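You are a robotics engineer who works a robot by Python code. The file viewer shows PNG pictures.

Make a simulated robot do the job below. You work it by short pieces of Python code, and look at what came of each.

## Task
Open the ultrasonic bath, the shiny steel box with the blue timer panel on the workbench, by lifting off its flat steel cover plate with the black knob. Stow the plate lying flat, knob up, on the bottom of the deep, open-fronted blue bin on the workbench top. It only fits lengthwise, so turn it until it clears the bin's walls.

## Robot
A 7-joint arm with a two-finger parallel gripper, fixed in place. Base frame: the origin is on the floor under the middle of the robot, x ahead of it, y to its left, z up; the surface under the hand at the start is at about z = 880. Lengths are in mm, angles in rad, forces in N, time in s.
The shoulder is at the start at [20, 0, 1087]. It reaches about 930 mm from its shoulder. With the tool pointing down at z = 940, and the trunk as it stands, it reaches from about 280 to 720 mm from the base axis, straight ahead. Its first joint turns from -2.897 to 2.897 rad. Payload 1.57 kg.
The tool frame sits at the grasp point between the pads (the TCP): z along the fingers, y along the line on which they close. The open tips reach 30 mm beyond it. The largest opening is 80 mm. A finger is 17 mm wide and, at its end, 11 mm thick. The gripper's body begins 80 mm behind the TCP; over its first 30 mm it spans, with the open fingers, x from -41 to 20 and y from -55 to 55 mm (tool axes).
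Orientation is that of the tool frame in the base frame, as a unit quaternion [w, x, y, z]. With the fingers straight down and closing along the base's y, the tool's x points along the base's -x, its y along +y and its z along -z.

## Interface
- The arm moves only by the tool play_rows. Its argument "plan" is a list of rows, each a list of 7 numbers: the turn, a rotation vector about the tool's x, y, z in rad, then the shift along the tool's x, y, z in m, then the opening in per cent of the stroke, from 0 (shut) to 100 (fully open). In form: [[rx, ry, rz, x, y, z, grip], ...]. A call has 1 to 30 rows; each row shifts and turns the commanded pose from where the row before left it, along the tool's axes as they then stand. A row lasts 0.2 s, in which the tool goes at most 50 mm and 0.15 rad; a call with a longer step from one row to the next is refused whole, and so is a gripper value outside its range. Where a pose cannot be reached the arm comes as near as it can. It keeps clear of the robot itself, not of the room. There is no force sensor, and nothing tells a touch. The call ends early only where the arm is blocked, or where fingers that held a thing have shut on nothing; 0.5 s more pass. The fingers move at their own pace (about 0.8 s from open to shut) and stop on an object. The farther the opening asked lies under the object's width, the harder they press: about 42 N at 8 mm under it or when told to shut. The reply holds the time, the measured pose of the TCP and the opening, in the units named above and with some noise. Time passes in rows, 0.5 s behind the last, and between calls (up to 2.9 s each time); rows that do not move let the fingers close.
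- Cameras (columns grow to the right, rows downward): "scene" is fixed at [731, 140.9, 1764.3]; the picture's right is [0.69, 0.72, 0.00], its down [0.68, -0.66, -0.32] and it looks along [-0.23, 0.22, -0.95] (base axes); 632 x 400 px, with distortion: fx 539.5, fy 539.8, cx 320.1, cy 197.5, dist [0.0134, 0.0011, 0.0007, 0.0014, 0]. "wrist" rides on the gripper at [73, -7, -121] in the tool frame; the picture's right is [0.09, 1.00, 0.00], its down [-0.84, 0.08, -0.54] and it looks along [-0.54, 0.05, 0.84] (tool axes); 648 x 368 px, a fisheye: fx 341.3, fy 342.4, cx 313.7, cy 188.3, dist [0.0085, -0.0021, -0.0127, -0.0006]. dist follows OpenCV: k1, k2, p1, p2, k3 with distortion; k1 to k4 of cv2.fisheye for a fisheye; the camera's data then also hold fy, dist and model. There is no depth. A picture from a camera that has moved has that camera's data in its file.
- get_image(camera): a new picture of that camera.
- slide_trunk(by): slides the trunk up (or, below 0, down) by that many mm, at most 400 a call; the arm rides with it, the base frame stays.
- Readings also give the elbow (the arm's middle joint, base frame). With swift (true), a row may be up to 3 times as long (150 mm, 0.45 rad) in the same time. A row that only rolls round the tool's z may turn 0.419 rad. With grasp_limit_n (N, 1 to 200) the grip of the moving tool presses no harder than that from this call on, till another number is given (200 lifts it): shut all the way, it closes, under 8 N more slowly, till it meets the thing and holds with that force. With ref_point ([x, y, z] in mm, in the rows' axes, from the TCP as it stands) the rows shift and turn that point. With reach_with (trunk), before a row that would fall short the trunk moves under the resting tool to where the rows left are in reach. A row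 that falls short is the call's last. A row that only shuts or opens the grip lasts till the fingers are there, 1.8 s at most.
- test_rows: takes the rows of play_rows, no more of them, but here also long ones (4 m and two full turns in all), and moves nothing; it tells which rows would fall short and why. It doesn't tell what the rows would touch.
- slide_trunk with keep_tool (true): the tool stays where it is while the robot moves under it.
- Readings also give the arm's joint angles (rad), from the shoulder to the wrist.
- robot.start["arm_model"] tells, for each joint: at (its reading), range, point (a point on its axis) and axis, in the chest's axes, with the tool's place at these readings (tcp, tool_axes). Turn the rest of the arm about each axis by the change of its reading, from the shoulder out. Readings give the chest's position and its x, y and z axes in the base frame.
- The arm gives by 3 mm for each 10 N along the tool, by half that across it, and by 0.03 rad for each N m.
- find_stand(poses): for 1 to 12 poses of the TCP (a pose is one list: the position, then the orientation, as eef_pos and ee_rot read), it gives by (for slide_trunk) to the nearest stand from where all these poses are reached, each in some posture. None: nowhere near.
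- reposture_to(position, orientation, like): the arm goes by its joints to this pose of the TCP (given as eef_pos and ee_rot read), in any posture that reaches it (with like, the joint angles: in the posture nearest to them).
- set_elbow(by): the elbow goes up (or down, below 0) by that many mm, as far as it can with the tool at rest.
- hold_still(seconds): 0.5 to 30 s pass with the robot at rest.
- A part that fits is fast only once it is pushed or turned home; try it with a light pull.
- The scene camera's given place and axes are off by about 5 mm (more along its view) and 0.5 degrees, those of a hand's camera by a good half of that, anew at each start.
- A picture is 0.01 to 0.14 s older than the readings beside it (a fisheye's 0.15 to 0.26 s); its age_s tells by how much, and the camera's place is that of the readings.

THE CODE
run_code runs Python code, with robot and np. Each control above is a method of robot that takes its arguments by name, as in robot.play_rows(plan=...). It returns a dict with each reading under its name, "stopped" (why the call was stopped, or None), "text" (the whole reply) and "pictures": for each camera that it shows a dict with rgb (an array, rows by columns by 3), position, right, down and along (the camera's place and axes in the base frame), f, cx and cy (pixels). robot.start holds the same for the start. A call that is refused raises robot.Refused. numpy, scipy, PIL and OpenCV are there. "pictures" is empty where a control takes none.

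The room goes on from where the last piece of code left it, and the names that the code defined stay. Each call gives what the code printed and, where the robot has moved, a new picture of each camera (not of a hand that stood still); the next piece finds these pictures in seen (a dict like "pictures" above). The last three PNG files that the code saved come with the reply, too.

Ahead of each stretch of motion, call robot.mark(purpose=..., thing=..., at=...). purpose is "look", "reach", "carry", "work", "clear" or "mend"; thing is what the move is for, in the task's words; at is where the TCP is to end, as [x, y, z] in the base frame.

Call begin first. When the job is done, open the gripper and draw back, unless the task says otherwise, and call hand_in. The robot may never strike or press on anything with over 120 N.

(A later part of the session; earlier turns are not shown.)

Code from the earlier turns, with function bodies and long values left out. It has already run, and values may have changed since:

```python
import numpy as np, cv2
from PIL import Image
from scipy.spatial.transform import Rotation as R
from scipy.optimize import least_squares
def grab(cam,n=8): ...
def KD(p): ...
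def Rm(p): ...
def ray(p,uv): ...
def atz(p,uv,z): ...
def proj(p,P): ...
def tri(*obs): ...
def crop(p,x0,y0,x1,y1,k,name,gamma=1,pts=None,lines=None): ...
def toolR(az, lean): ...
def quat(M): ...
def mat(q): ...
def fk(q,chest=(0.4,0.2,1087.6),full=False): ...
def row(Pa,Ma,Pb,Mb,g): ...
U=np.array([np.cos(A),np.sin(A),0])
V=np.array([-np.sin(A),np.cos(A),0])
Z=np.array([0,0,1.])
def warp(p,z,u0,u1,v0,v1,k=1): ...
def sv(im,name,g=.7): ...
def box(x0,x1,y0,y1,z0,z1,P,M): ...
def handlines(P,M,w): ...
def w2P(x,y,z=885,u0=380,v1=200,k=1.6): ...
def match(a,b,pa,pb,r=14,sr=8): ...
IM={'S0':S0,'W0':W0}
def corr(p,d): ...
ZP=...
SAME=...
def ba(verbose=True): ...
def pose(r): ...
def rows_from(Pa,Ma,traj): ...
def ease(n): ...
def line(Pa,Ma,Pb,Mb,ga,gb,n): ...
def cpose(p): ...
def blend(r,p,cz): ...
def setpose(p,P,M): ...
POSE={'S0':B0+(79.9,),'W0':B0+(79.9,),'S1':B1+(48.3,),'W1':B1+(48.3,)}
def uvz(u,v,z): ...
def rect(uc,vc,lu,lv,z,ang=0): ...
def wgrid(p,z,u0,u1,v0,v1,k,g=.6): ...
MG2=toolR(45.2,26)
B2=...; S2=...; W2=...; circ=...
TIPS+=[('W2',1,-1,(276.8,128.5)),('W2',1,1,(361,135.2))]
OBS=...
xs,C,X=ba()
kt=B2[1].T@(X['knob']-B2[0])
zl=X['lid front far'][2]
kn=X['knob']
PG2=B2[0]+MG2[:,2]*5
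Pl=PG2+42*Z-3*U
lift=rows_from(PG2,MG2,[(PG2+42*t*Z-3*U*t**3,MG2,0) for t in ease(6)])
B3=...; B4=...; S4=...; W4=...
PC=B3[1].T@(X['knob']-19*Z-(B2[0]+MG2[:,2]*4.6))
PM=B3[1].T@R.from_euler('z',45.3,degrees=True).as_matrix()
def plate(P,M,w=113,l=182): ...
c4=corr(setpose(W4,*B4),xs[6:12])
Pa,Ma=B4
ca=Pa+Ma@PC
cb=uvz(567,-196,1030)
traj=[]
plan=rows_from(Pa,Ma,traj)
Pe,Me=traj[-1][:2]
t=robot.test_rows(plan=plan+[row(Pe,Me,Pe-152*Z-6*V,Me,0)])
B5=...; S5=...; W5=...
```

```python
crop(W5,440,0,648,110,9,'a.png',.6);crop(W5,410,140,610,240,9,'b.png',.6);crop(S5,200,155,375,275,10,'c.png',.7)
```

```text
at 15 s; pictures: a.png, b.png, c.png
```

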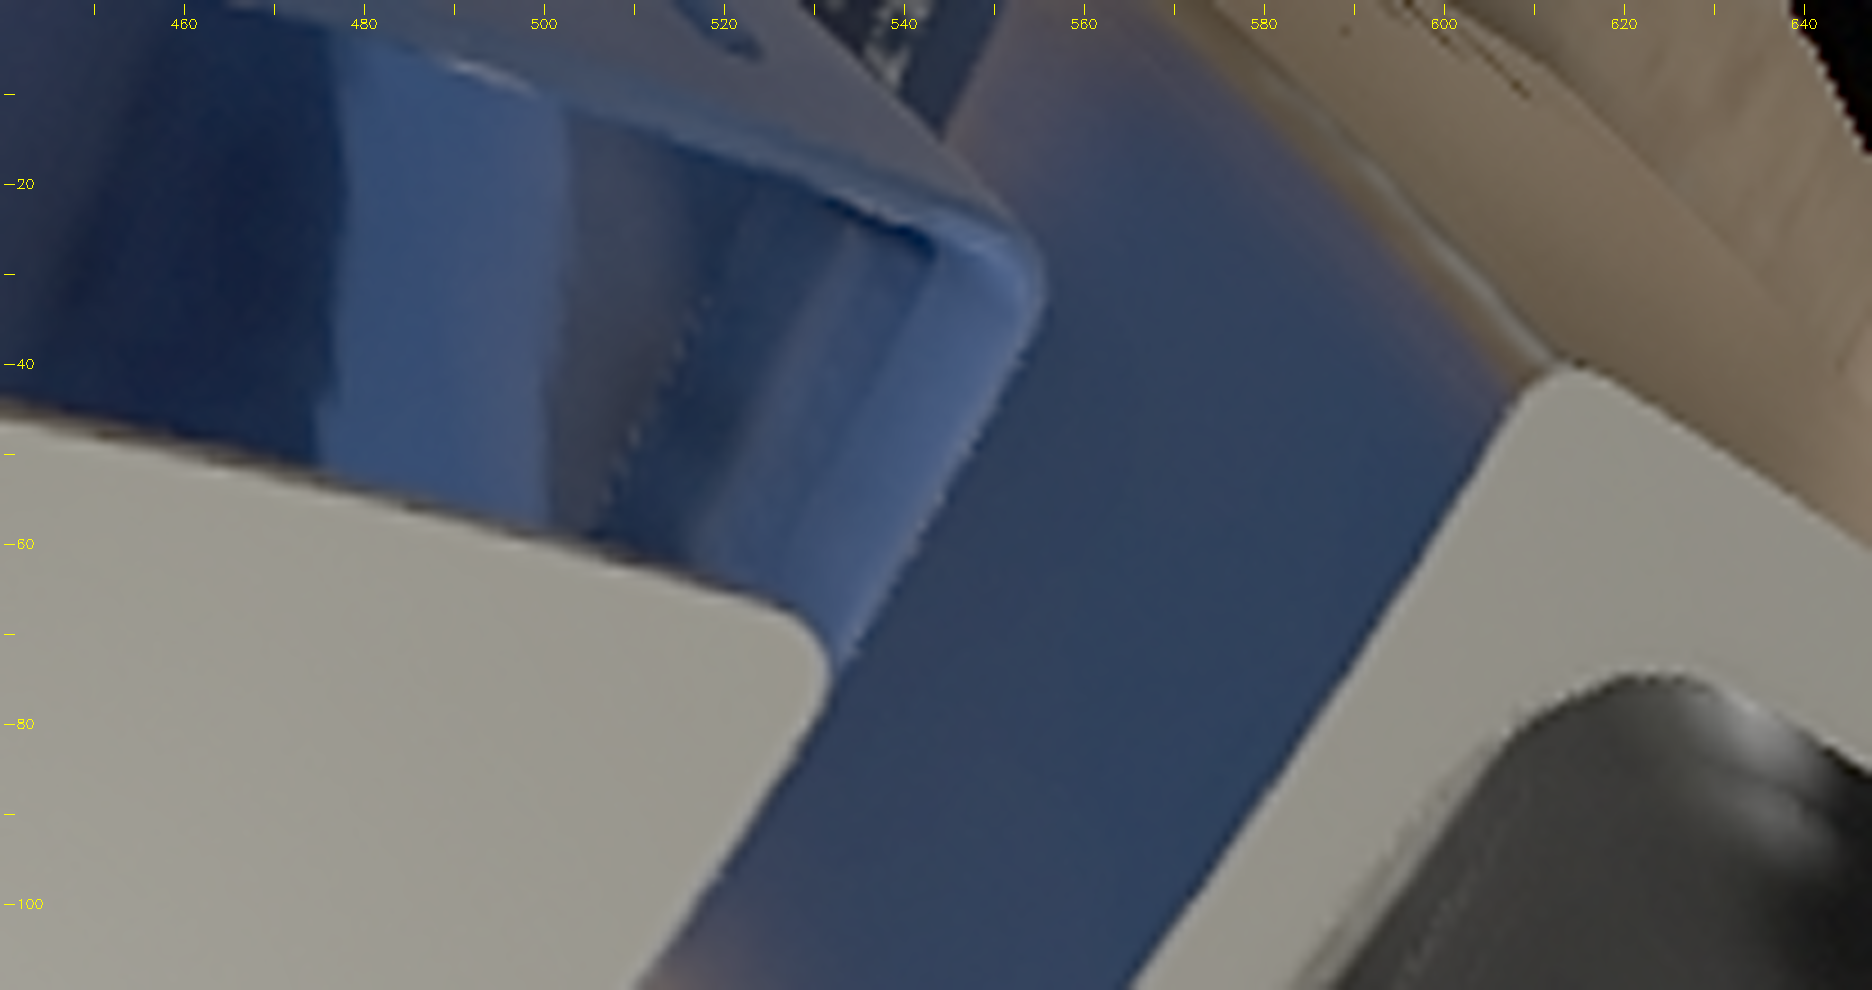

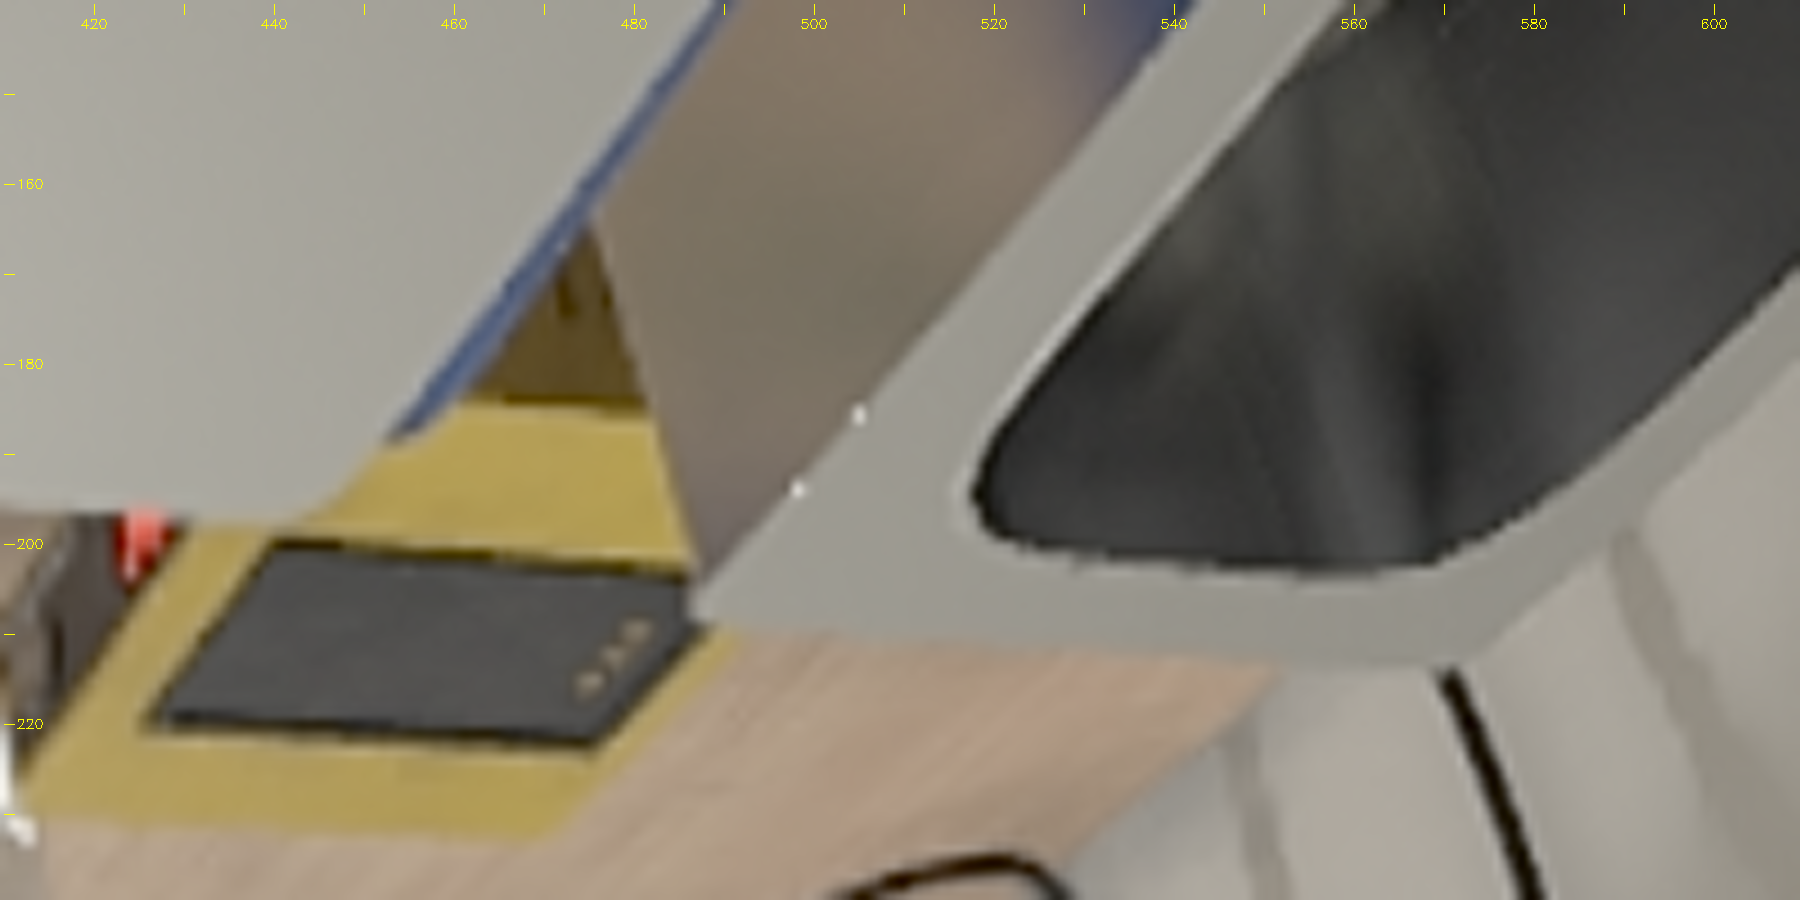

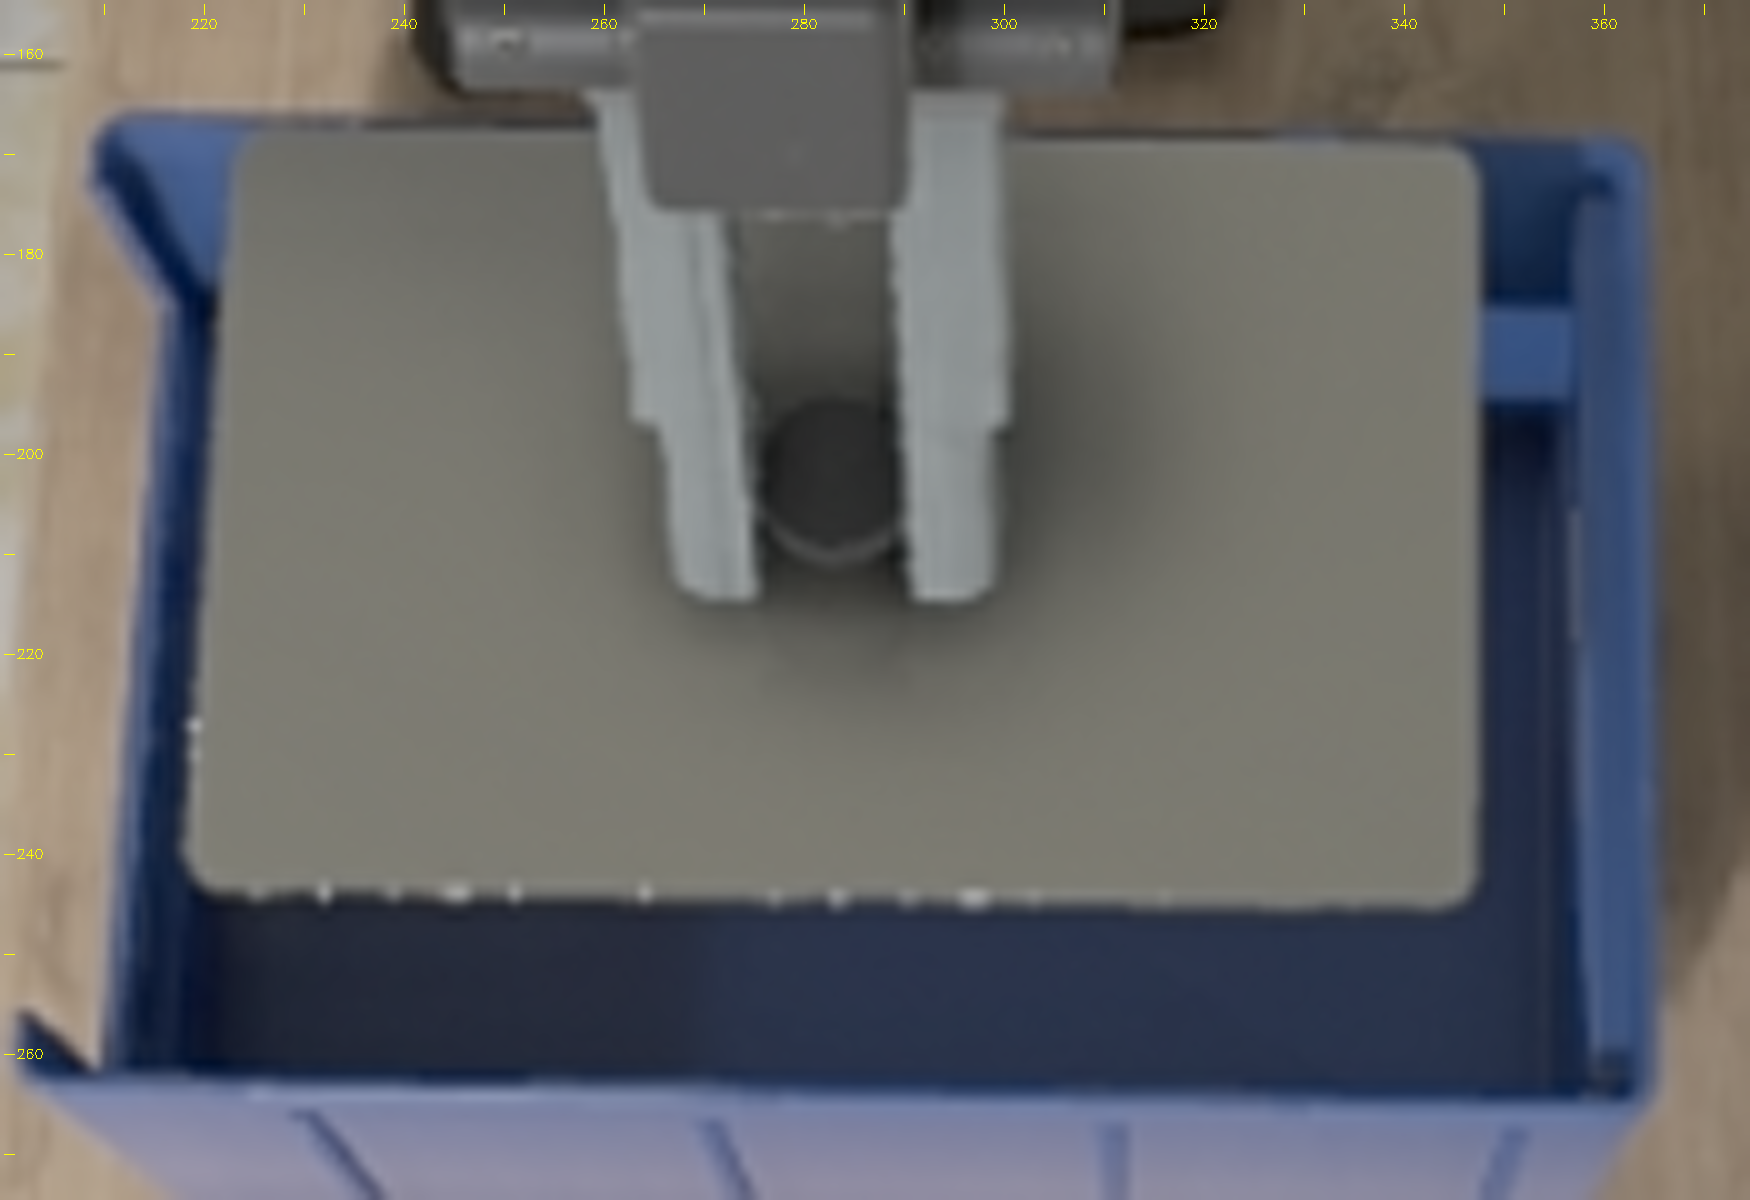

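```python
IM.update(S4=S4,W4=setpose(W4,*B4),S5=S5,W5=setpose(W5,*B5));POSE.update(S4=B4+(21.2,),W4=B4+(21.2,),S5=B5+(21.2,),W5=B5+(21.2,))
TIPS+=[('S5',-1,-1,(275.4,214.6)),('S5',-1,1,(290.8,214.8))]
ar=np.array
OBS+=[('bin back far top','W5',ar((559,26.7)),1.),('bin back near top','W5',ar((457.7,189.3)),1.),('lid front far','W5',ar((612,37.5)),1.),('lid front near','W5',ar((483.5,209)),1.),('lid back near','W5',ar((571,214)),1.2),('pin','W5',ar((477.7,212.5)),.6),
('dot','W4',ar((606.3,97)),.6),('pin','W4',ar((73.4,45.7)),.6),('sp2','W4',ar((110.5,110.7)),.6)]
# held points: (i along width, j along length, height)
HELD=[('S5',(-1,-1,0),(223.3,167.2),.5),('S5',(-1,1,0),(347.7,168.8),.5),('S5',(1,1,0),(347.6,245.6),.5),('S5',(1,-1,0),(217.8,244.0),.5),('S5',(0,0,1),(283.0,201.9),.4),
('W5',(-1,-1,0),(112.7,28.5),1.),('W5',(-1,1,0),(535.8,69.8),1.),('W5',(1,1,0),(444.7,198.3),1.),('W5',(1,-1,0),(170,177.8),1.),('W5',(0,0,1),(318.3,159.5),.6),
('S4',(1,1,0),(474.7,156.5),.5),('S4',(1,-1,0),(484.8,282.2),.5),('S4',(-1,-1,0),(400.5,281),.5)]
def ba2(verbose=True):
    names=sorted({o[0] for o in OBS});ix={n:i for i,n in enumerate(names)}
    X0=np.array([X[n] if n in X else tri(*[(IM[o[1]],o[2]) for o in OBS if o[0]==n])[0] for n in names])
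    ws=sorted({k[1:] for k in IM});nw=len(ws);n0=24+6*nw
    def poses(x):
        out={}
        for i,k in enumerate(ws):
            P,M,w=POSE['S'+k];d=x[24+6*i:30+6*i];out[k]=(P+d[:3],M@R.from_rotvec(np.radians(d[3:])).as_matrix(),w)
        return out
    def cams(x,Q): return {k:(corr(p,x[:6]) if k[0]=='S' else corr(setpose(p,*Q[k[1:]][:2]),x[6:12])) for k,p in IM.items()}
    def res(x):
        Q=poses(x);C=cams(x,Q);Xx=x[n0:].reshape(-1,3)
        r=[x[:12]/np.array([4,4,7,.4,.4,.4,2,2,3,.25,.25,.25]),[(x[12]-880)/4,(x[13]-8.2)/.5,(x[14]-30)/.7],x[24:n0]/np.tile([.8,.8,.8,.1,.1,.1],nw),(x[15:18]-PC)/2,x[18:21]/.4,[(x[23]-19)/.5]]
        for k in IM:
            oo=[o for o in OBS if o[1]==k]
            if oo: r.append(((proj(C[k],Xx[[ix[o[0]] for o in oo]])-np.array([o[2] for o in oo]))/np.array([o[3] for o in oo])[:,None]).ravel())
        for k,sx,sy,uv in TIPS:
            P,M,w=Q[k[1:]];r.append((proj(C[k],P+M@np.array([sx*x[13],sy*w/2,x[14]]))[0]-uv)/(1. if k[0]=='W' else .7))
        pm=PM@R.from_rotvec(np.radians(x[18:21])).as_matrix()
        for k,ijk,uv,sg in HELD:
            P,M,w=Q[k[1:]];r.append((proj(C[k],P+M@(x[15:18]+pm@(np.array(ijk)*x[21:24]))))[0]-uv)/sg)
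        r.append([(Xx[ix[n],2]-x[12]-h)/sg for n,(h,sg) in ZP.items() if n in ix])
        for g in SAME:
            zz=np.array([Xx[ix[n],2] for n in g if n in ix]);r.append((zz-zz.mean())/.5)
        return np.concatenate(r)
    x0=np.r_[xs[:15],PC,0,0,0,56.5,91,19,np.zeros(6*nw),X0.ravel()]
    o=least_squares(res,x0,loss='soft_l1',f_scale=2,x_scale='jac')
    sd=np.sqrt(np.diag(np.linalg.inv(o.jac.T@o.jac)));Xx=o.x[n0:].reshape(-1,3)
    print('cost',o.cost,len(o.fun)-len(x0),'\n',o.x[:24].round(2),'\n',sd[:24].round(2),'\n',o.x[24:n0].reshape(-1,6).round(2))
    for n in names:
        if n[:3] in('bin','lid','kno','sp2'): print(n,Xx[ix[n]].round(1),'uv',round(Xx[ix[n]]@U,1),round(Xx[ix[n]]@V,1),sd[n0:].reshape(-1,3)[ix[n]].round(1))
    Q=poses(o.x);return o.x,cams(o.x,Q),dict(zip(names,Xx)),Q
ZP['sp2']=(0,.3)
xs,C,X,Q=ba2()
PC2=xs[15:18];PM2=PM@R.from_rotvec(np.radians(xs[18:21])).as_matrix();UVZ=np.array([U,V,Z]).T
def plate2(P,M): return np.array([P+M@(PC2+PM2@np.array([i*xs[21],j*xs[22],0])) for i,j in[(-1,-1),(1,-1),(1,1),(-1,1),(-1,-1)]])
print(plate2(*Q['5'][:2])@UVZ)
zt=X['bin back far top'][2];zf=xs[12]+3
Image.fromarray(np.vstack([np.hstack([wgrid(C[c],z,430,710,-290,-100,3.4) for c in cs]) for z,cs in((zt,('S0','W5')),(zf,('S0','W0')))])).save('a.png')
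```

```text
Traceback (most recent call last):
  File "code18", line 31
    P,M,w=Q[k[1:]];r.append((proj(C[k],P+M@(x[15:18]+pm@(np.array(ijk)*x[21:24]))))[0]-uv)/sg)
                                                                                             ^
SyntaxError: unmatched ')'
at 15 s; pictures: none, as the robot has not moved
```

```python
IM.update(S4=S4,W4=setpose(W4,*B4),S5=S5,W5=setpose(W5,*B5));POSE.update(S4=B4+(21.2,),W4=B4+(21.2,),S5=B5+(21.2,),W5=B5+(21.2,))
TIPS+=[('S5',-1,-1,(275.4,214.6)),('S5',-1,1,(290.8,214.8))]
ar=np.array
OBS+=[('bin back far top','W5',ar((559,26.7)),1.),('bin back near top','W5',ar((457.7,189.3)),1.),('lid front far','W5',ar((612,37.5)),1.),('lid front near','W5',ar((483.5,209)),1.),('lid back near','W5',ar((571,214)),1.2),('pin','W5',ar((477.7,212.5)),.6),
('dot','W4',ar((606.3,97)),.6),('pin','W4',ar((73.4,45.7)),.6),('sp2','W4',ar((110.5,110.7)),.6)]
HELD=[('S5',(-1,-1,0),(223.3,167.2),.5),('S5',(-1,1,0),(347.7,168.8),.5),('S5',(1,1,0),(347.6,245.6),.5),('S5',(1,-1,0),(217.8,244.0),.5),('S5',(0,0,1),(283.0,201.9),.4),
('W5',(-1,-1,0),(112.7,28.5),1.),('W5',(-1,1,0),(535.8,69.8),1.),('W5',(1,1,0),(444.7,198.3),1.),('W5',(1,-1,0),(170,177.8),1.),('W5',(0,0,1),(318.3,159.5),.6),
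('S4',(1,1,0),(474.7,156.5),.5),('S4',(1,-1,0),(484.8,282.2),.5),('S4',(-1,-1,0),(400.5,281),.5)]
def ba2(verbose=True):
    names=sorted({o[0] for o in OBS});ix={n:i for i,n in enumerate(names)}
    X0=np.array([X[n] if n in X else tri(*[(IM[o[1]],o[2]) for o in OBS if o[0]==n])[0] for n in names])
    ws=sorted({k[1:] for k in IM});nw=len(ws);n0=24+6*nw
    def poses(x):
        out={}
        for i,k in enumerate(ws):
            P,M,w=POSE['S'+k];d=x[24+6*i:30+6*i];out[k]=(P+d[:3],M@R.from_rotvec(np.radians(d[3:])).as_matrix(),w)
        return out
    def cams(x,Q): return {k:(corr(p,x[:6]) if k[0]=='S' else corr(setpose(p,*Q[k[1:]][:2]),x[6:12])) for k,p in IM.items()}
    def res(x):
        Q=poses(x);C=cams(x,Q);Xx=x[n0:].reshape(-1,3)
        r=[x[:12]/np.array([4,4,7,.4,.4,.4,2,2,3,.25,.25,.25]),[(x[12]-880)/4,(x[13]-8.2)/.5,(x[14]-30)/.7],x[24:n0]/np.tile([.8,.8,.8,.1,.1,.1],nw),(x[15:18]-PC)/2,x[18:21]/.4,[(x[23]-19)/.5]]
        for k in IM:
            oo=[o for o in OBS if o[1]==k]
            if oo: r.append(((proj(C[k],Xx[[ix[o[0]] for o in oo]])-np.array([o[2] for o in oo]))/np.array([o[3] for o in oo])[:,None]).ravel())
        for k,sx,sy,uv in TIPS:
            P,M,w=Q[k[1:]];r.append((proj(C[k],P+M@np.array([sx*x[13],sy*w/2,x[14]]))[0]-uv)/(1. if k[0]=='W' else .7))
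        pm=PM@R.from_rotvec(np.radians(x[18:21])).as_matrix()
        for k,ijk,uv,sg in HELD:
            P,M,w=Q[k[1:]];pt=x[15:18]+pm@(np.array(ijk)*x[21:24]);r.append((proj(C[k],P+M@pt)[0]-uv)/sg)
        r.append([(Xx[ix[n],2]-x[12]-h)/sg for n,(h,sg) in ZP.items() if n in ix])
        for g in SAME:
            zz=np.array([Xx[ix[n],2] for n in g if n in ix]);r.append((zz-zz.mean())/.5)
        return np.concatenate(r)
    x0=np.r_[xs[:15],PC,0,0,0,56.5,91,19,np.zeros(6*nw),X0.ravel()]
    o=least_squares(res,x0,loss='soft_l1',f_scale=2,x_scale='jac')
    sd=np.sqrt(np.diag(np.linalg.inv(o.jac.T@o.jac)));Xx=o.x[n0:].reshape(-1,3)
    print('cost',o.cost,len(o.fun)-len(x0),'\n',o.x[:24].round(2),'\n',sd[:24].round(2),'\n',o.x[24:n0].reshape(-1,6).round(2))
    for n in names:
        if n[:3] in('bin','lid','kno','sp2'): print(n,Xx[ix[n]].round(1),'uv',round(Xx[ix[n]]@U,1),round(Xx[ix[n]]@V,1),sd[n0:].reshape(-1,3)[ix[n]].round(1))
    Q=poses(o.x);return o.x,cams(o.x,Q),dict(zip(names,Xx)),Q
ZP['sp2']=(0,.3)
xs,C,X,Q=ba2()
PC2=xs[15:18];PM2=PM@R.from_rotvec(np.radians(xs[18:21])).as_matrix();UVZ=np.array([U,V,Z]).T
def plate2(P,M): return np.array([P+M@(PC2+PM2@np.array([i*xs[21],j*xs[22],0])) for i,j in[(-1,-1),(1,-1),(1,1),(-1,1),(-1,-1)]])
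print(plate2(*Q['5'][:2])@UVZ)
zt=X['bin back far top'][2];zf=xs[12]+3
Image.fromarray(np.vstack([np.hstack([wgrid(C[c],z,430,710,-290,-100,3.4) for c in cs]) for z,cs in((zt,('S0','W5')),(zf,('S0','W0')))])).save('a.png')
```

```text
cost 39.77447649889473 124 
 [  5.57   0.39   4.01  -0.02   0.38   0.18  -1.91   0.56  -0.67   0.06   0.12   0.08 878.51   8.24  29.74   9.02   0.17  32.29   0.07  -0.13  -0.17  56.03
  90.2   19.08] 
 [2.34 1.91 1.91 0.15 0.17 0.13 0.43 0.55 0.77 0.13 0.12 0.11 1.55 0.21 0.65 0.35 0.28 0.87 0.2  0.27 0.17 0.28 0.36 0.35] 
 [[ 0.44  0.46 -0.27  0.02 -0.05 -0.05]
 [-1.   -0.48  0.15  0.02  0.04  0.03]
 [-0.08 -1.45  1.47  0.03  0.03  0.09]
 [ 0.24  0.18 -1.05 -0.01 -0.03  0.02]
 [ 0.14  0.89  0.02 -0.11  0.04 -0.12]]
bin back far top [ 567.9  404.6 1003.9] uv 686.6 -121.5 [0.9 0.9 1.3]
bin back near top [ 672.5  300.2 1004. ] uv 685.5 -269.3 [1.1 0.8 1.2]
bin front near top [ 508.6  136.2 1004.2] uv 453.7 -267.3 [1.2 1.1 1.3]
knob [ 699.9  417.8 1022. ] uv 788.6 -206.4 [0.8 0.9 1.3]
lid back far [ 675.2  524.4 1002.2] uv 847.3 -114.0 [1.  1.4 1.2]
lid back near [ 806.4  393.5 1002.3] uv 845.9 -299.4 [1.2 1.  1.2]
lid front far [ 592.6  441.3 1002.3] uv 730.1 -113.4 [0.8 0.9 1.2]
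lid front near [ 724.1  310.4 1002.3] uv 729.0 -298.9 [1.  0.8 1.2]
sp2 [999.8 354.5 878.5] uv 953.6 -464.6 [2.6 1.3 1.6]
[[ 479.62620451 -133.79638179 1033.8488013 ]
 [ 479.01376504 -245.71754449 1028.49762945]
 [ 659.41261629 -246.735396   1029.13968428]
 [ 660.02505576 -134.81423329 1034.49085613]
 [ 479.62620451 -133.79638179 1033.8488013 ]]
at 15 s; pictures: a.png
```

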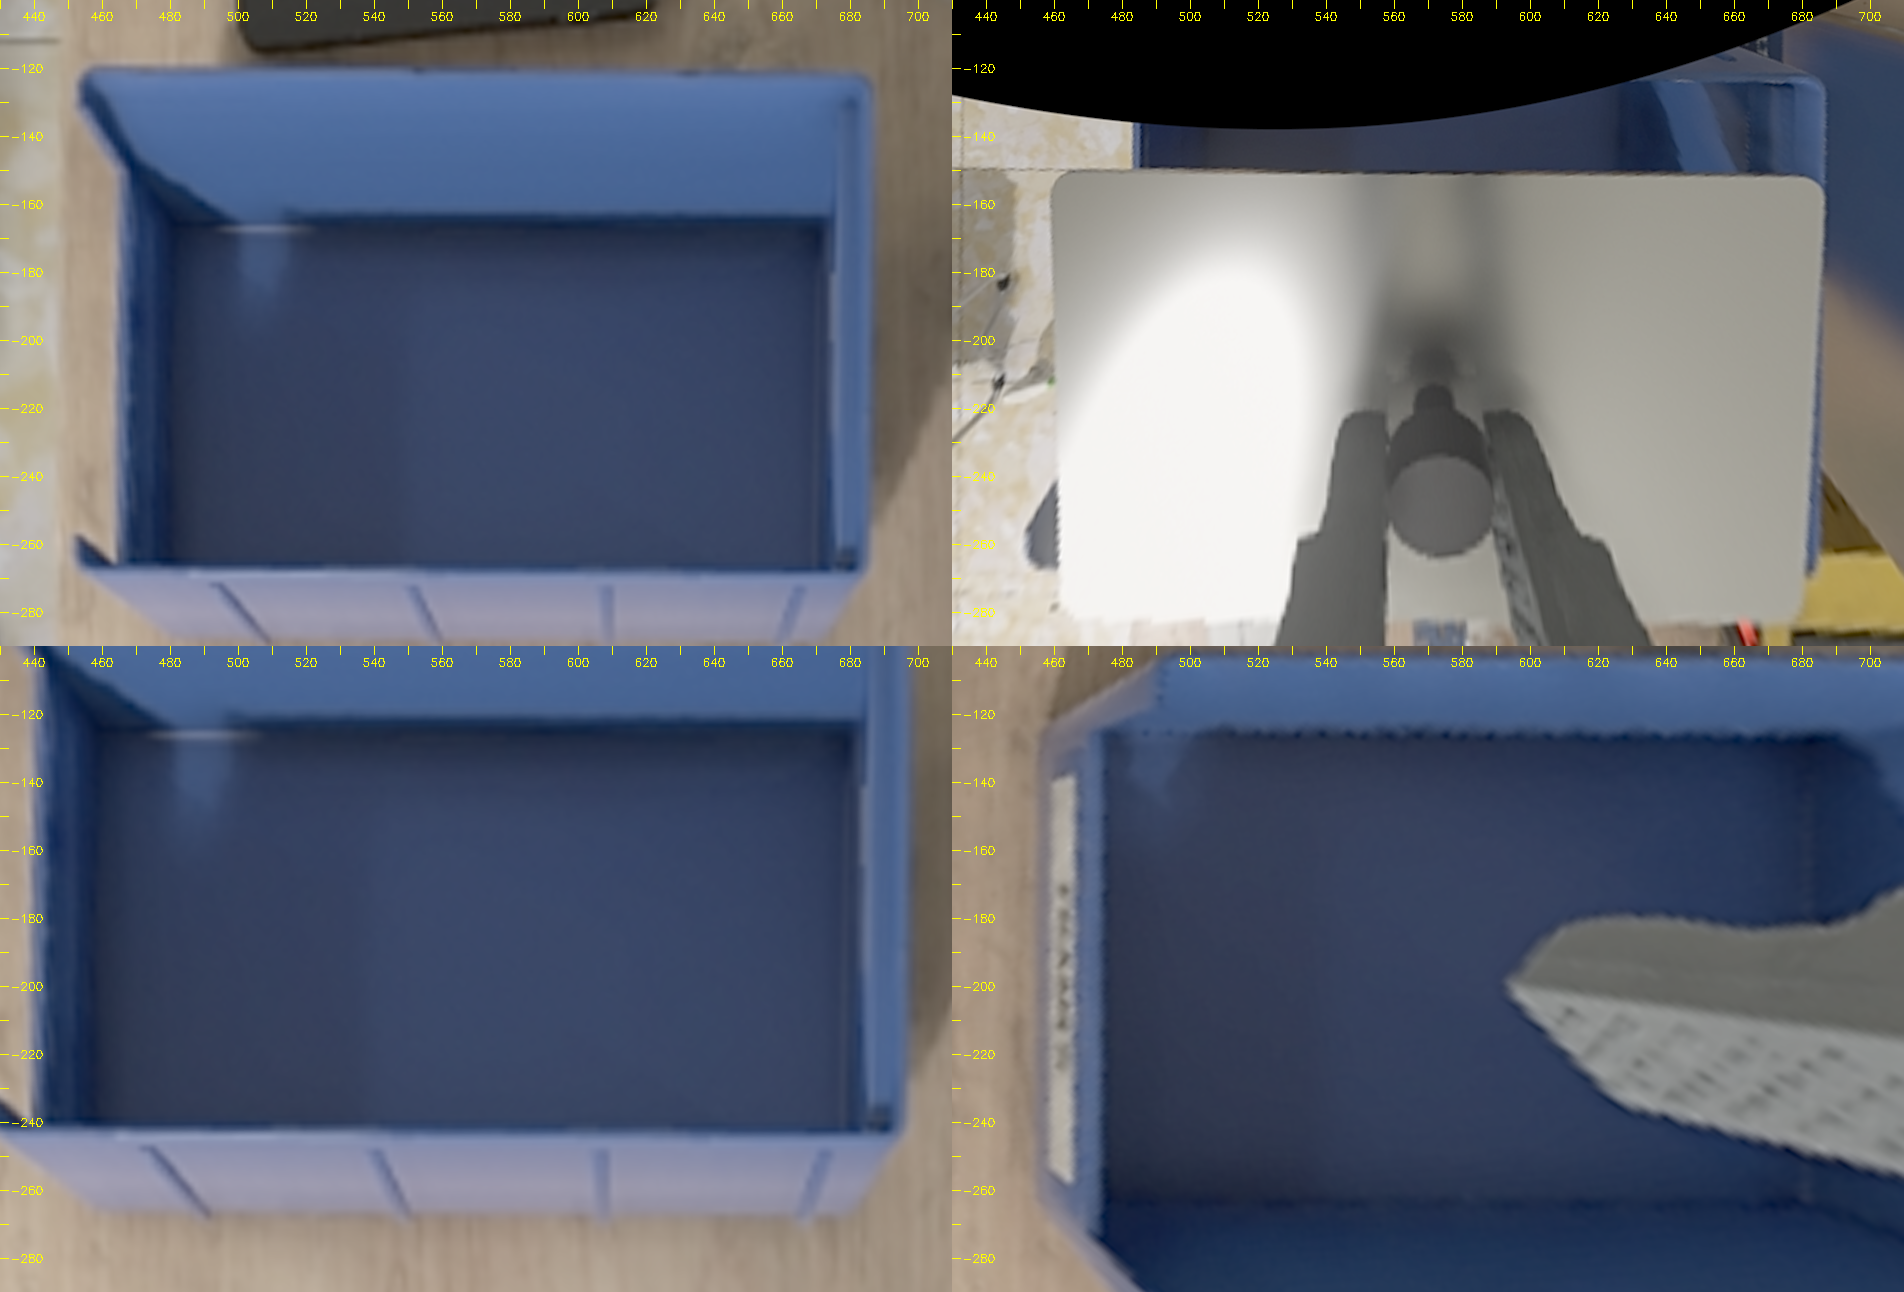

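```python
Pa,Ma=Q['5'][:2];ca=Pa+Ma@PC2;cb=uvz(567,-200,893.5)
def clear(P,M):
    wt=M.T@(uvz(570,-123.5,1004)-P)
    pl=plate2(P,M)@UVZ
    return dict(wall_in_tool=wt.round(1),v=(pl[:,1].max().round(1),pl[:,1].min().round(1)),z=(pl[:,2].max().round(1),pl[:,2].min().round(1)))
traj=[]
for t in ease(13):
    M=Ma@R.from_euler('y',-1.7*t,degrees=True).as_matrix()
    c=ca+(cb-ca)*t**.5;c[2]=ca[2]+(cb[2]-ca[2])*t
    traj.append((c-M@PC2,M,0));print(clear(*traj[-1][:2]))
plan=rows_from(Pa,Ma,traj);Pe,Me=traj[-1][:2]
t=robot.test_rows(plan=plan);print(t['text'])
if 'every row' in t['text']:
    robot.mark(purpose='carry',thing='steel cover plate',at=[float(v) for v in Pe-10*Z])
    r6=robot.play_rows(plan=plan);print(r6['text'],Pe)
    S6=grab('scene');W6=grab('wrist');B6=blend(r6,W6,r6['chest position'][2]);print(B6[0],R.from_matrix(Me.T@B6[1]).as_rotvec(),clear(*B6))
    binl=[rect(570,-194.4,233,147.8,1004,-.45)]
    crop(corr(setpose(W6,*B6),xs[6:12]),0,0,648,368,3,'b.png',.6,lines=binl);crop(corr(S6,xs[:6]),190,130,380,290,8,'c.png',.7,lines=binl+[plate2(*B6)])
```

```text
{'wall_in_tool': array([81.5,  0.6, 29.3]), 'v': (np.float64(-135.0), np.float64(-247.9)), 'z': (np.float64(1032.5), np.float64(1026.5))}
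{'wall_in_tool': array([80.3,  0.9, 23.3]), 'v': (np.float64(-136.1), np.float64(-249.1)), 'z': (np.float64(1026.5), np.float64(1020.7))}
{'wall_in_tool': array([77.6,  1.2, 14. ]), 'v': (np.float64(-137.2), np.float64(-250.2)), 'z': (np.float64(1016.9), np.float64(1011.4))}
{'wall_in_tool': array([73.6,  1.6,  2. ]), 'v': (np.float64(-138.3), np.float64(-251.3)), 'z': (np.float64(1004.3), np.float64(999.1))}
{'wall_in_tool': array([ 68.6,   1.9, -12.1]), 'v': (np.float64(-139.3), np.float64(-252.3)), 'z': (np.float64(989.4), np.float64(984.5))}
{'wall_in_tool': array([ 62.8,   2.3, -27.5]), 'v': (np.float64(-140.2), np.float64(-253.2)), 'z': (np.float64(973.1), np.float64(968.5))}
{'wall_in_tool': array([ 56.6,   2.6, -43.2]), 'v': (np.float64(-141.0), np.float64(-254.1)), 'z': (np.float64(956.2), np.float64(952.1))}
{'wall_in_tool': array([ 50.4,   2.9, -58.4]), 'v': (np.float64(-141.8), np.float64(-254.8)), 'z': (np.float64(939.9), np.float64(936.2))}
{'wall_in_tool': array([ 44.6,   3.1, -72.2]), 'v': (np.float64(-142.4), np.float64(-255.4)), 'z': (np.float64(925.0), np.float64(921.6))}
{'wall_in_tool': array([ 39.7,   3.3, -83.9]), 'v': (np.float64(-142.8), np.float64(-255.9)), 'z': (np.float64(912.4), np.float64(909.3))}
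{'wall_in_tool': array([ 35.8,   3.5, -92.7]), 'v': (np.float64(-143.2), np.float64(-256.2)), 'z': (np.float64(902.8), np.float64(900.0))}
{'wall_in_tool': array([ 33.4,   3.6, -98.2]), 'v': (np.float64(-143.4), np.float64(-256.5)), 'z': (np.float64(896.9), np.float64(894.1))}
{'wall_in_tool': array([  32.6,    3.6, -100. ]), 'v': (np.float64(-143.5), np.float64(-256.5)), 'z': (np.float64(894.8), np.float64(892.2))}
every row is in reach
clock: 17.7
eef_pos: [537.1, 268.7, 928.1]
ee_rot: [0.199, 0.374, 0.903, -0.078]
gripper_width: 20.7
joint angles: [-0.929, 1.131, -0.45, 1.445, -0.044, 0.576, 1.555]
elbow: [235.0, 263.5, 1369.6]
joints allow a turn about the tool's z of: [2.094, -5.236]
trunk travel left (down, up): [-427.0, 53.0]
chest position: [-1.2, -0.6, 1246.9]
chest axes: [[1.0, 0.0, -0.0001], [0.0, 1.0, 0.0], [0.0001, 0.0, 1.0]] [536.06291116 267.64929651 926.6137263 ]
[536.68123096 268.02948915 928.34158234] [ 0.0017616  -0.00109092  0.00415954] {'wall_in_tool': array([ 33.3,   2.6, -98.6]), 'v': (np.float64(-143.3), np.float64(-257.1)), 'z': (np.float64(896.5), np.float64(893.9))}
at 18 s; pictures: scene, wrist, b.png, c.png
```

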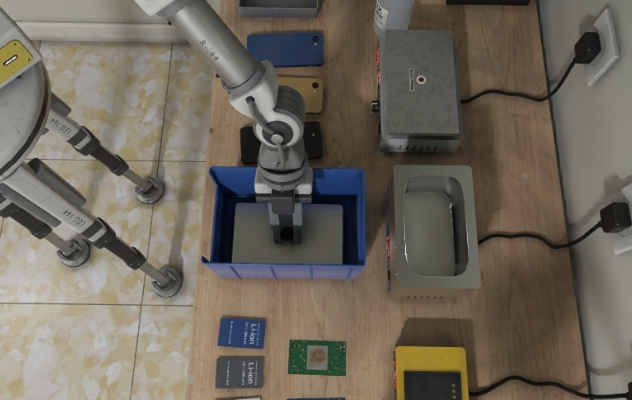

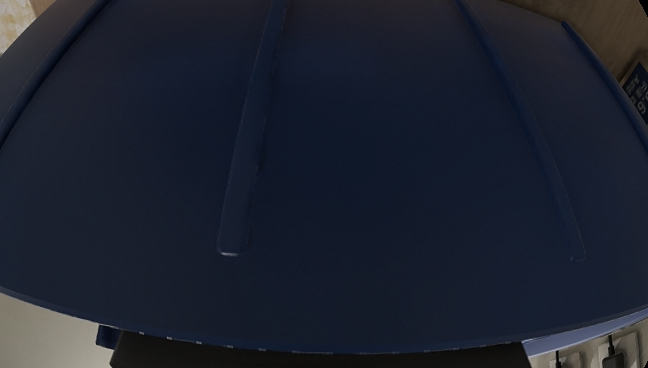

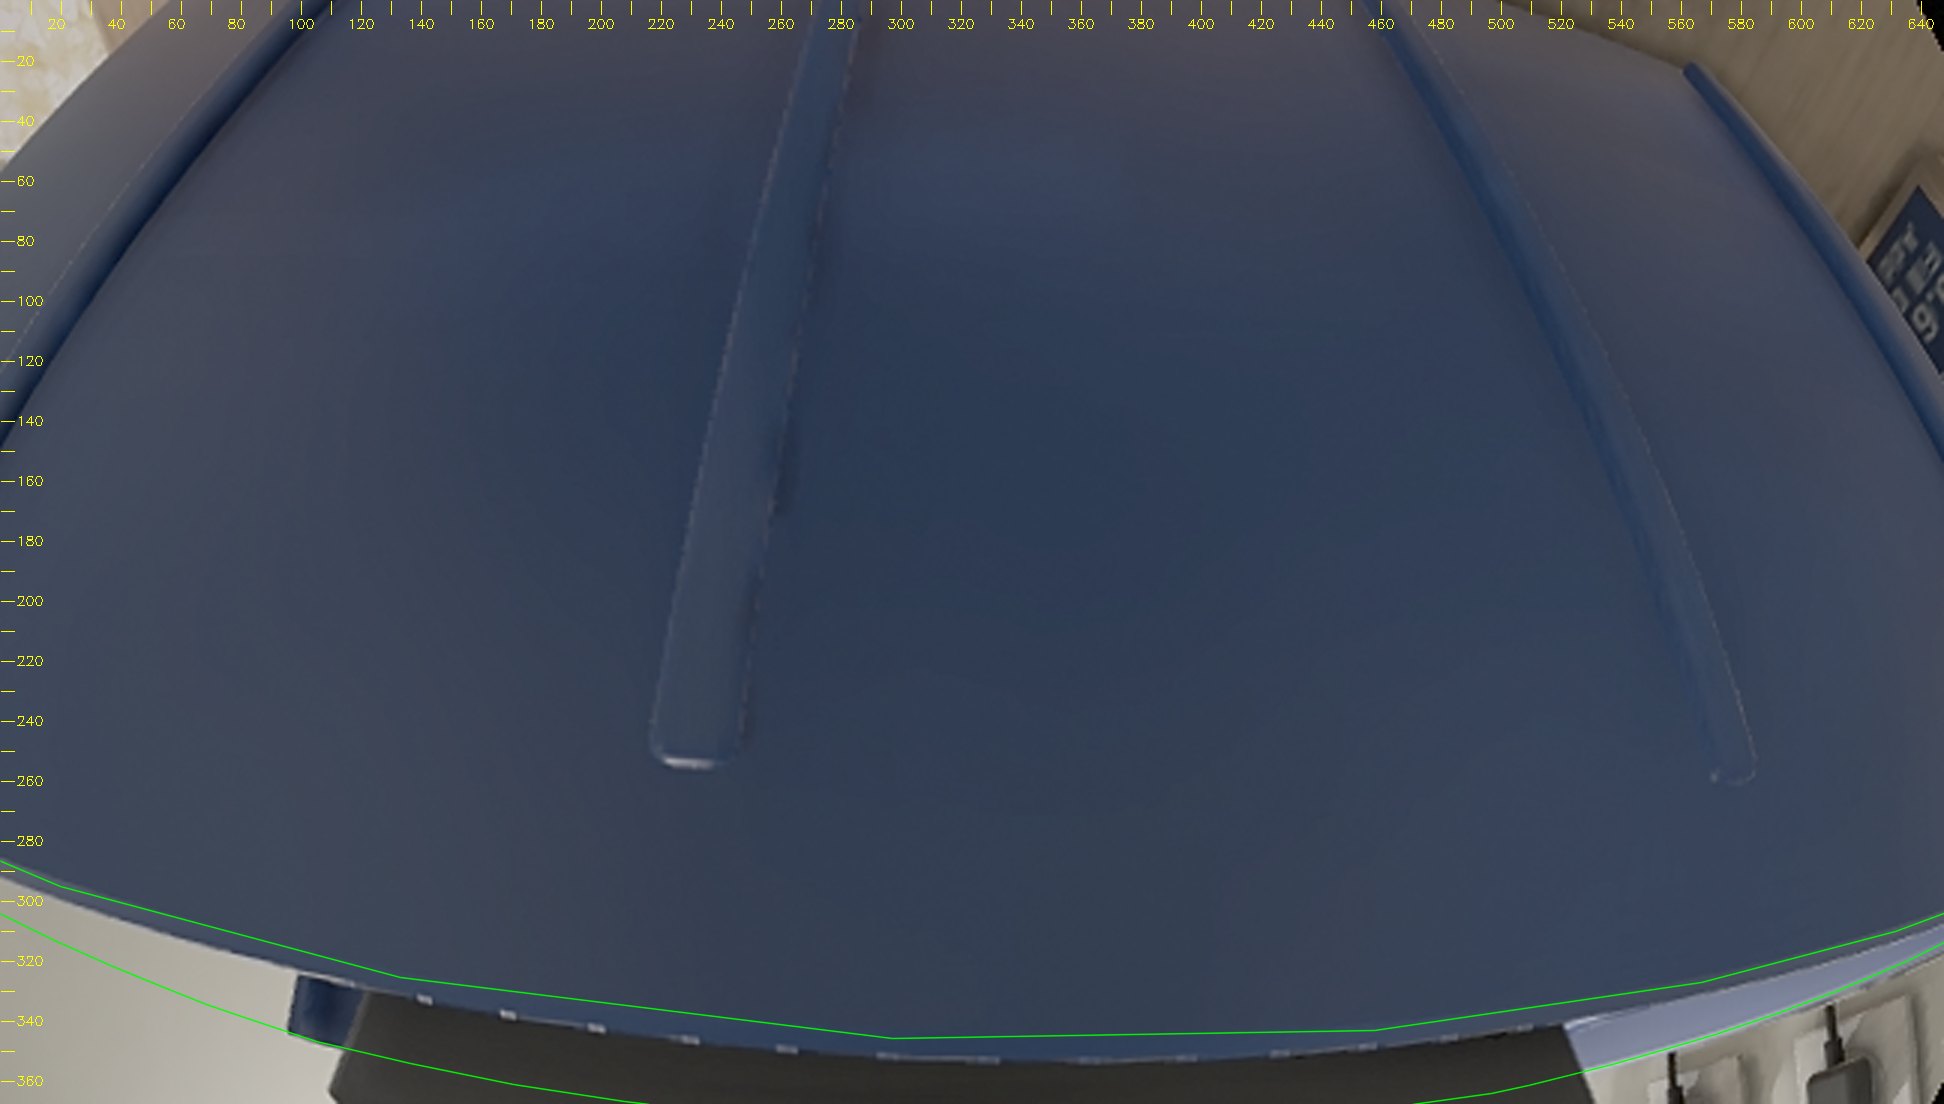

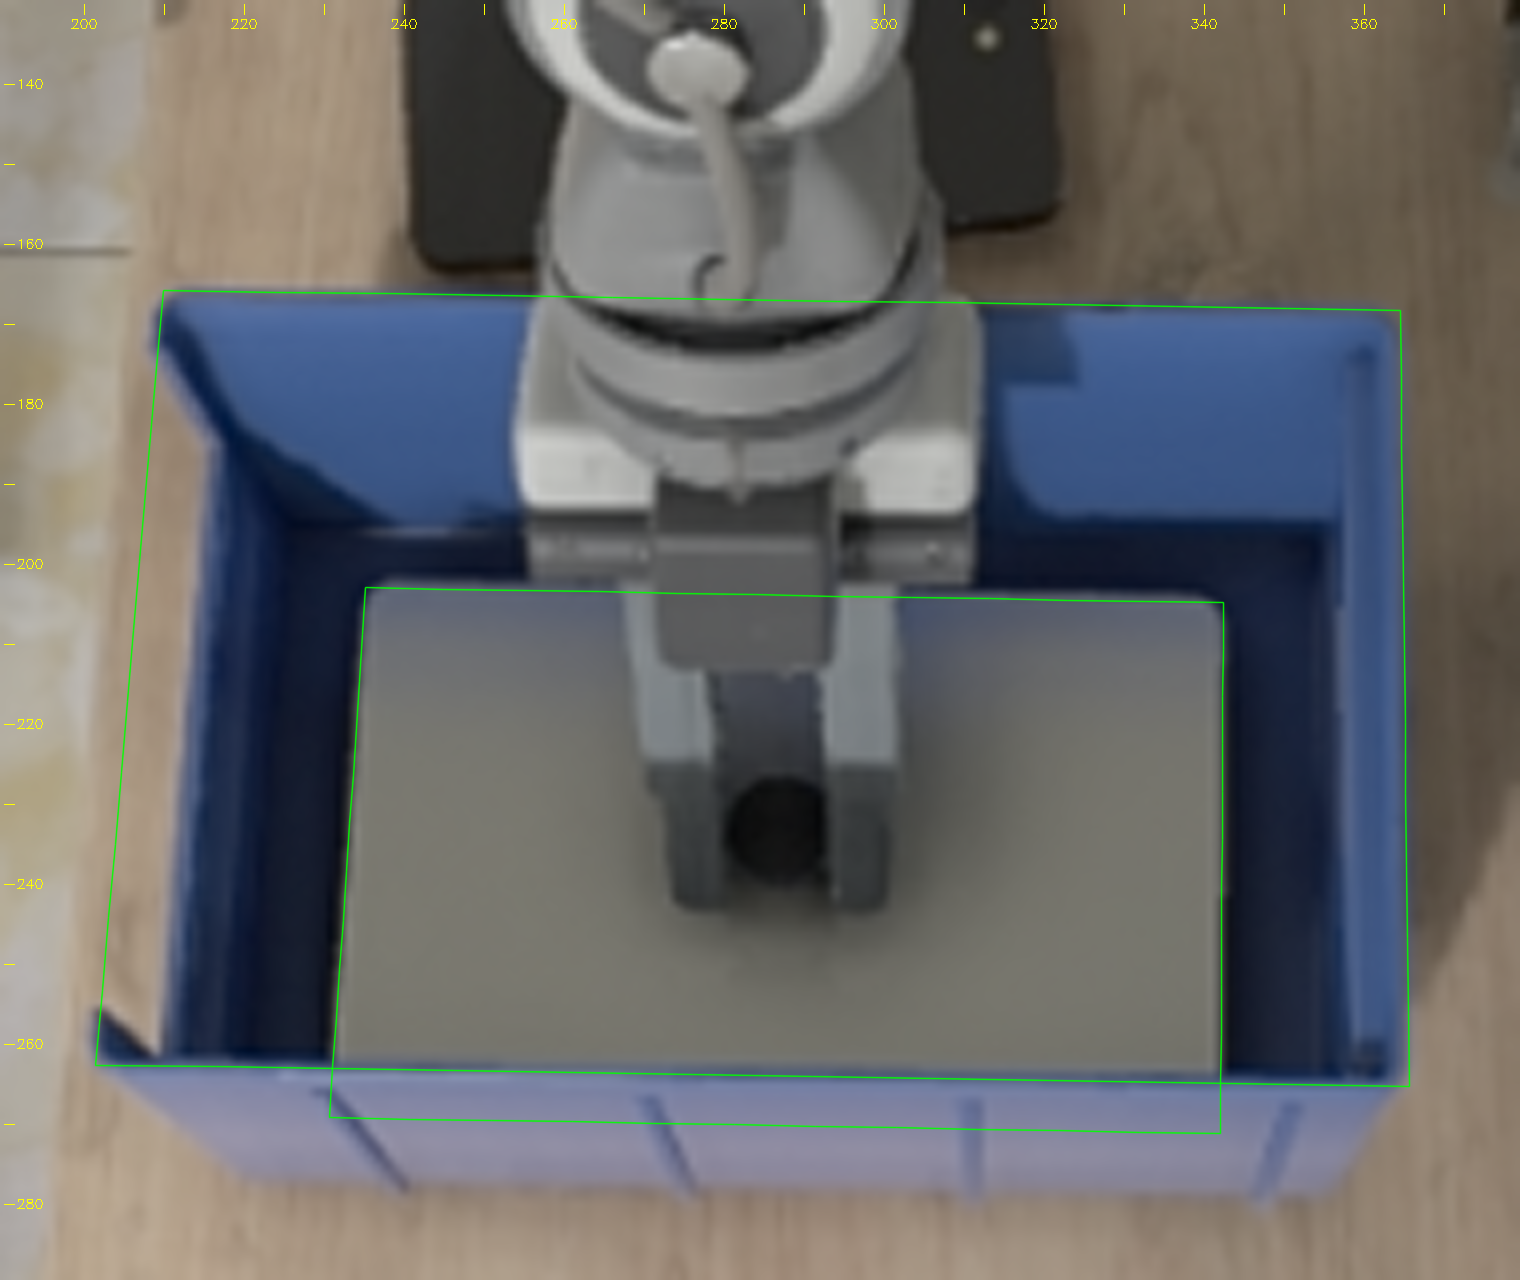

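```python
Pa,Ma=B6
Pe=Pa-11*Z-0.5*V
plan=rows_from(Pa,Ma,[(Pa+(Pe-Pa)*t,Ma,0) for t in(.3,.6,.85,1)])
r7=robot.play_rows(plan=plan);print(r7['text'],Pe)
S7=grab('scene');W7=grab('wrist');B7=blend(r7,W7,r7['chest position'][2]);print(B7[0],R.from_matrix(Ma.T@B7[1]).as_rotvec(),clear(*B7))
print(fk(ar(r7['joint angles']))[0]-fk(ar(r6['joint angles']))[0])
crop(corr(setpose(W7,*B7),xs[6:12]),0,0,648,368,3,'b.png',.6);crop(corr(S7,xs[:6]),190,130,380,290,8,'c.png',.7,lines=binl+[plate2(*B7)])
c6=corr(setpose(W6,*B6),xs[6:12])
def atv(p,uv,v):
    o,d=ray(p,uv);return o+d*(v-o@V)/(d@V)
for uv in((229,254),(578,260),(563,21)):
    p=atv(c6,uv,-118.5);print(p@UVZ,[proj(c6,p+dz*Z+.5*V)[0].round(1) for dz in(5,8,11)])
```

```text
clock: 18.9
eef_pos: [537.4, 266.9, 916.9]
ee_rot: [0.201, 0.372, 0.902, -0.08]
gripper_width: 20.7
joint angles: [-0.929, 1.155, -0.452, 1.436, -0.042, 0.564, 1.56]
elbow: [239.1, 265.4, 1365.2]
joints allow a turn about the tool's z of: [2.094, -5.236]
trunk travel left (down, up): [-427.0, 53.0]
chest position: [-1.4, -0.6, 1246.9]
chest axes: [[1.0, 0.0, 0.0001], [0.0, 1.0, 0.0], [-0.0001, 0.0, 1.0]] [537.03785619 267.67903452 917.34158234]
[536.83995954 267.0565122  917.55904138] [ 0.00086546 -0.00454366 -0.0025226 ] {'wall_in_tool': array([  29.1,    3.2, -108.8]), 'v': (np.float64(-144.4), np.float64(-257.9)), 'z': (np.float64(885.3), np.float64(883.6))}
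[  0.54693324  -1.418315   -10.30096882]
[ 550.73886788 -118.5         993.31963546] [array([223.2, 290.7]), array([220.3, 314.7]), array([217.5, 339.5])]
[ 606.23942962 -118.5         993.3812053 ] [array([586.4, 286.7]), array([589.8, 303.9]), array([592.8, 321.3])]
[ 660.28360251 -118.5         894.29195681] [array([569.2,  26.7]), array([572.6,  30.8]), array([576.2,  35.1])]
at 19 s; pictures: scene, wrist, b.png, c.png
```

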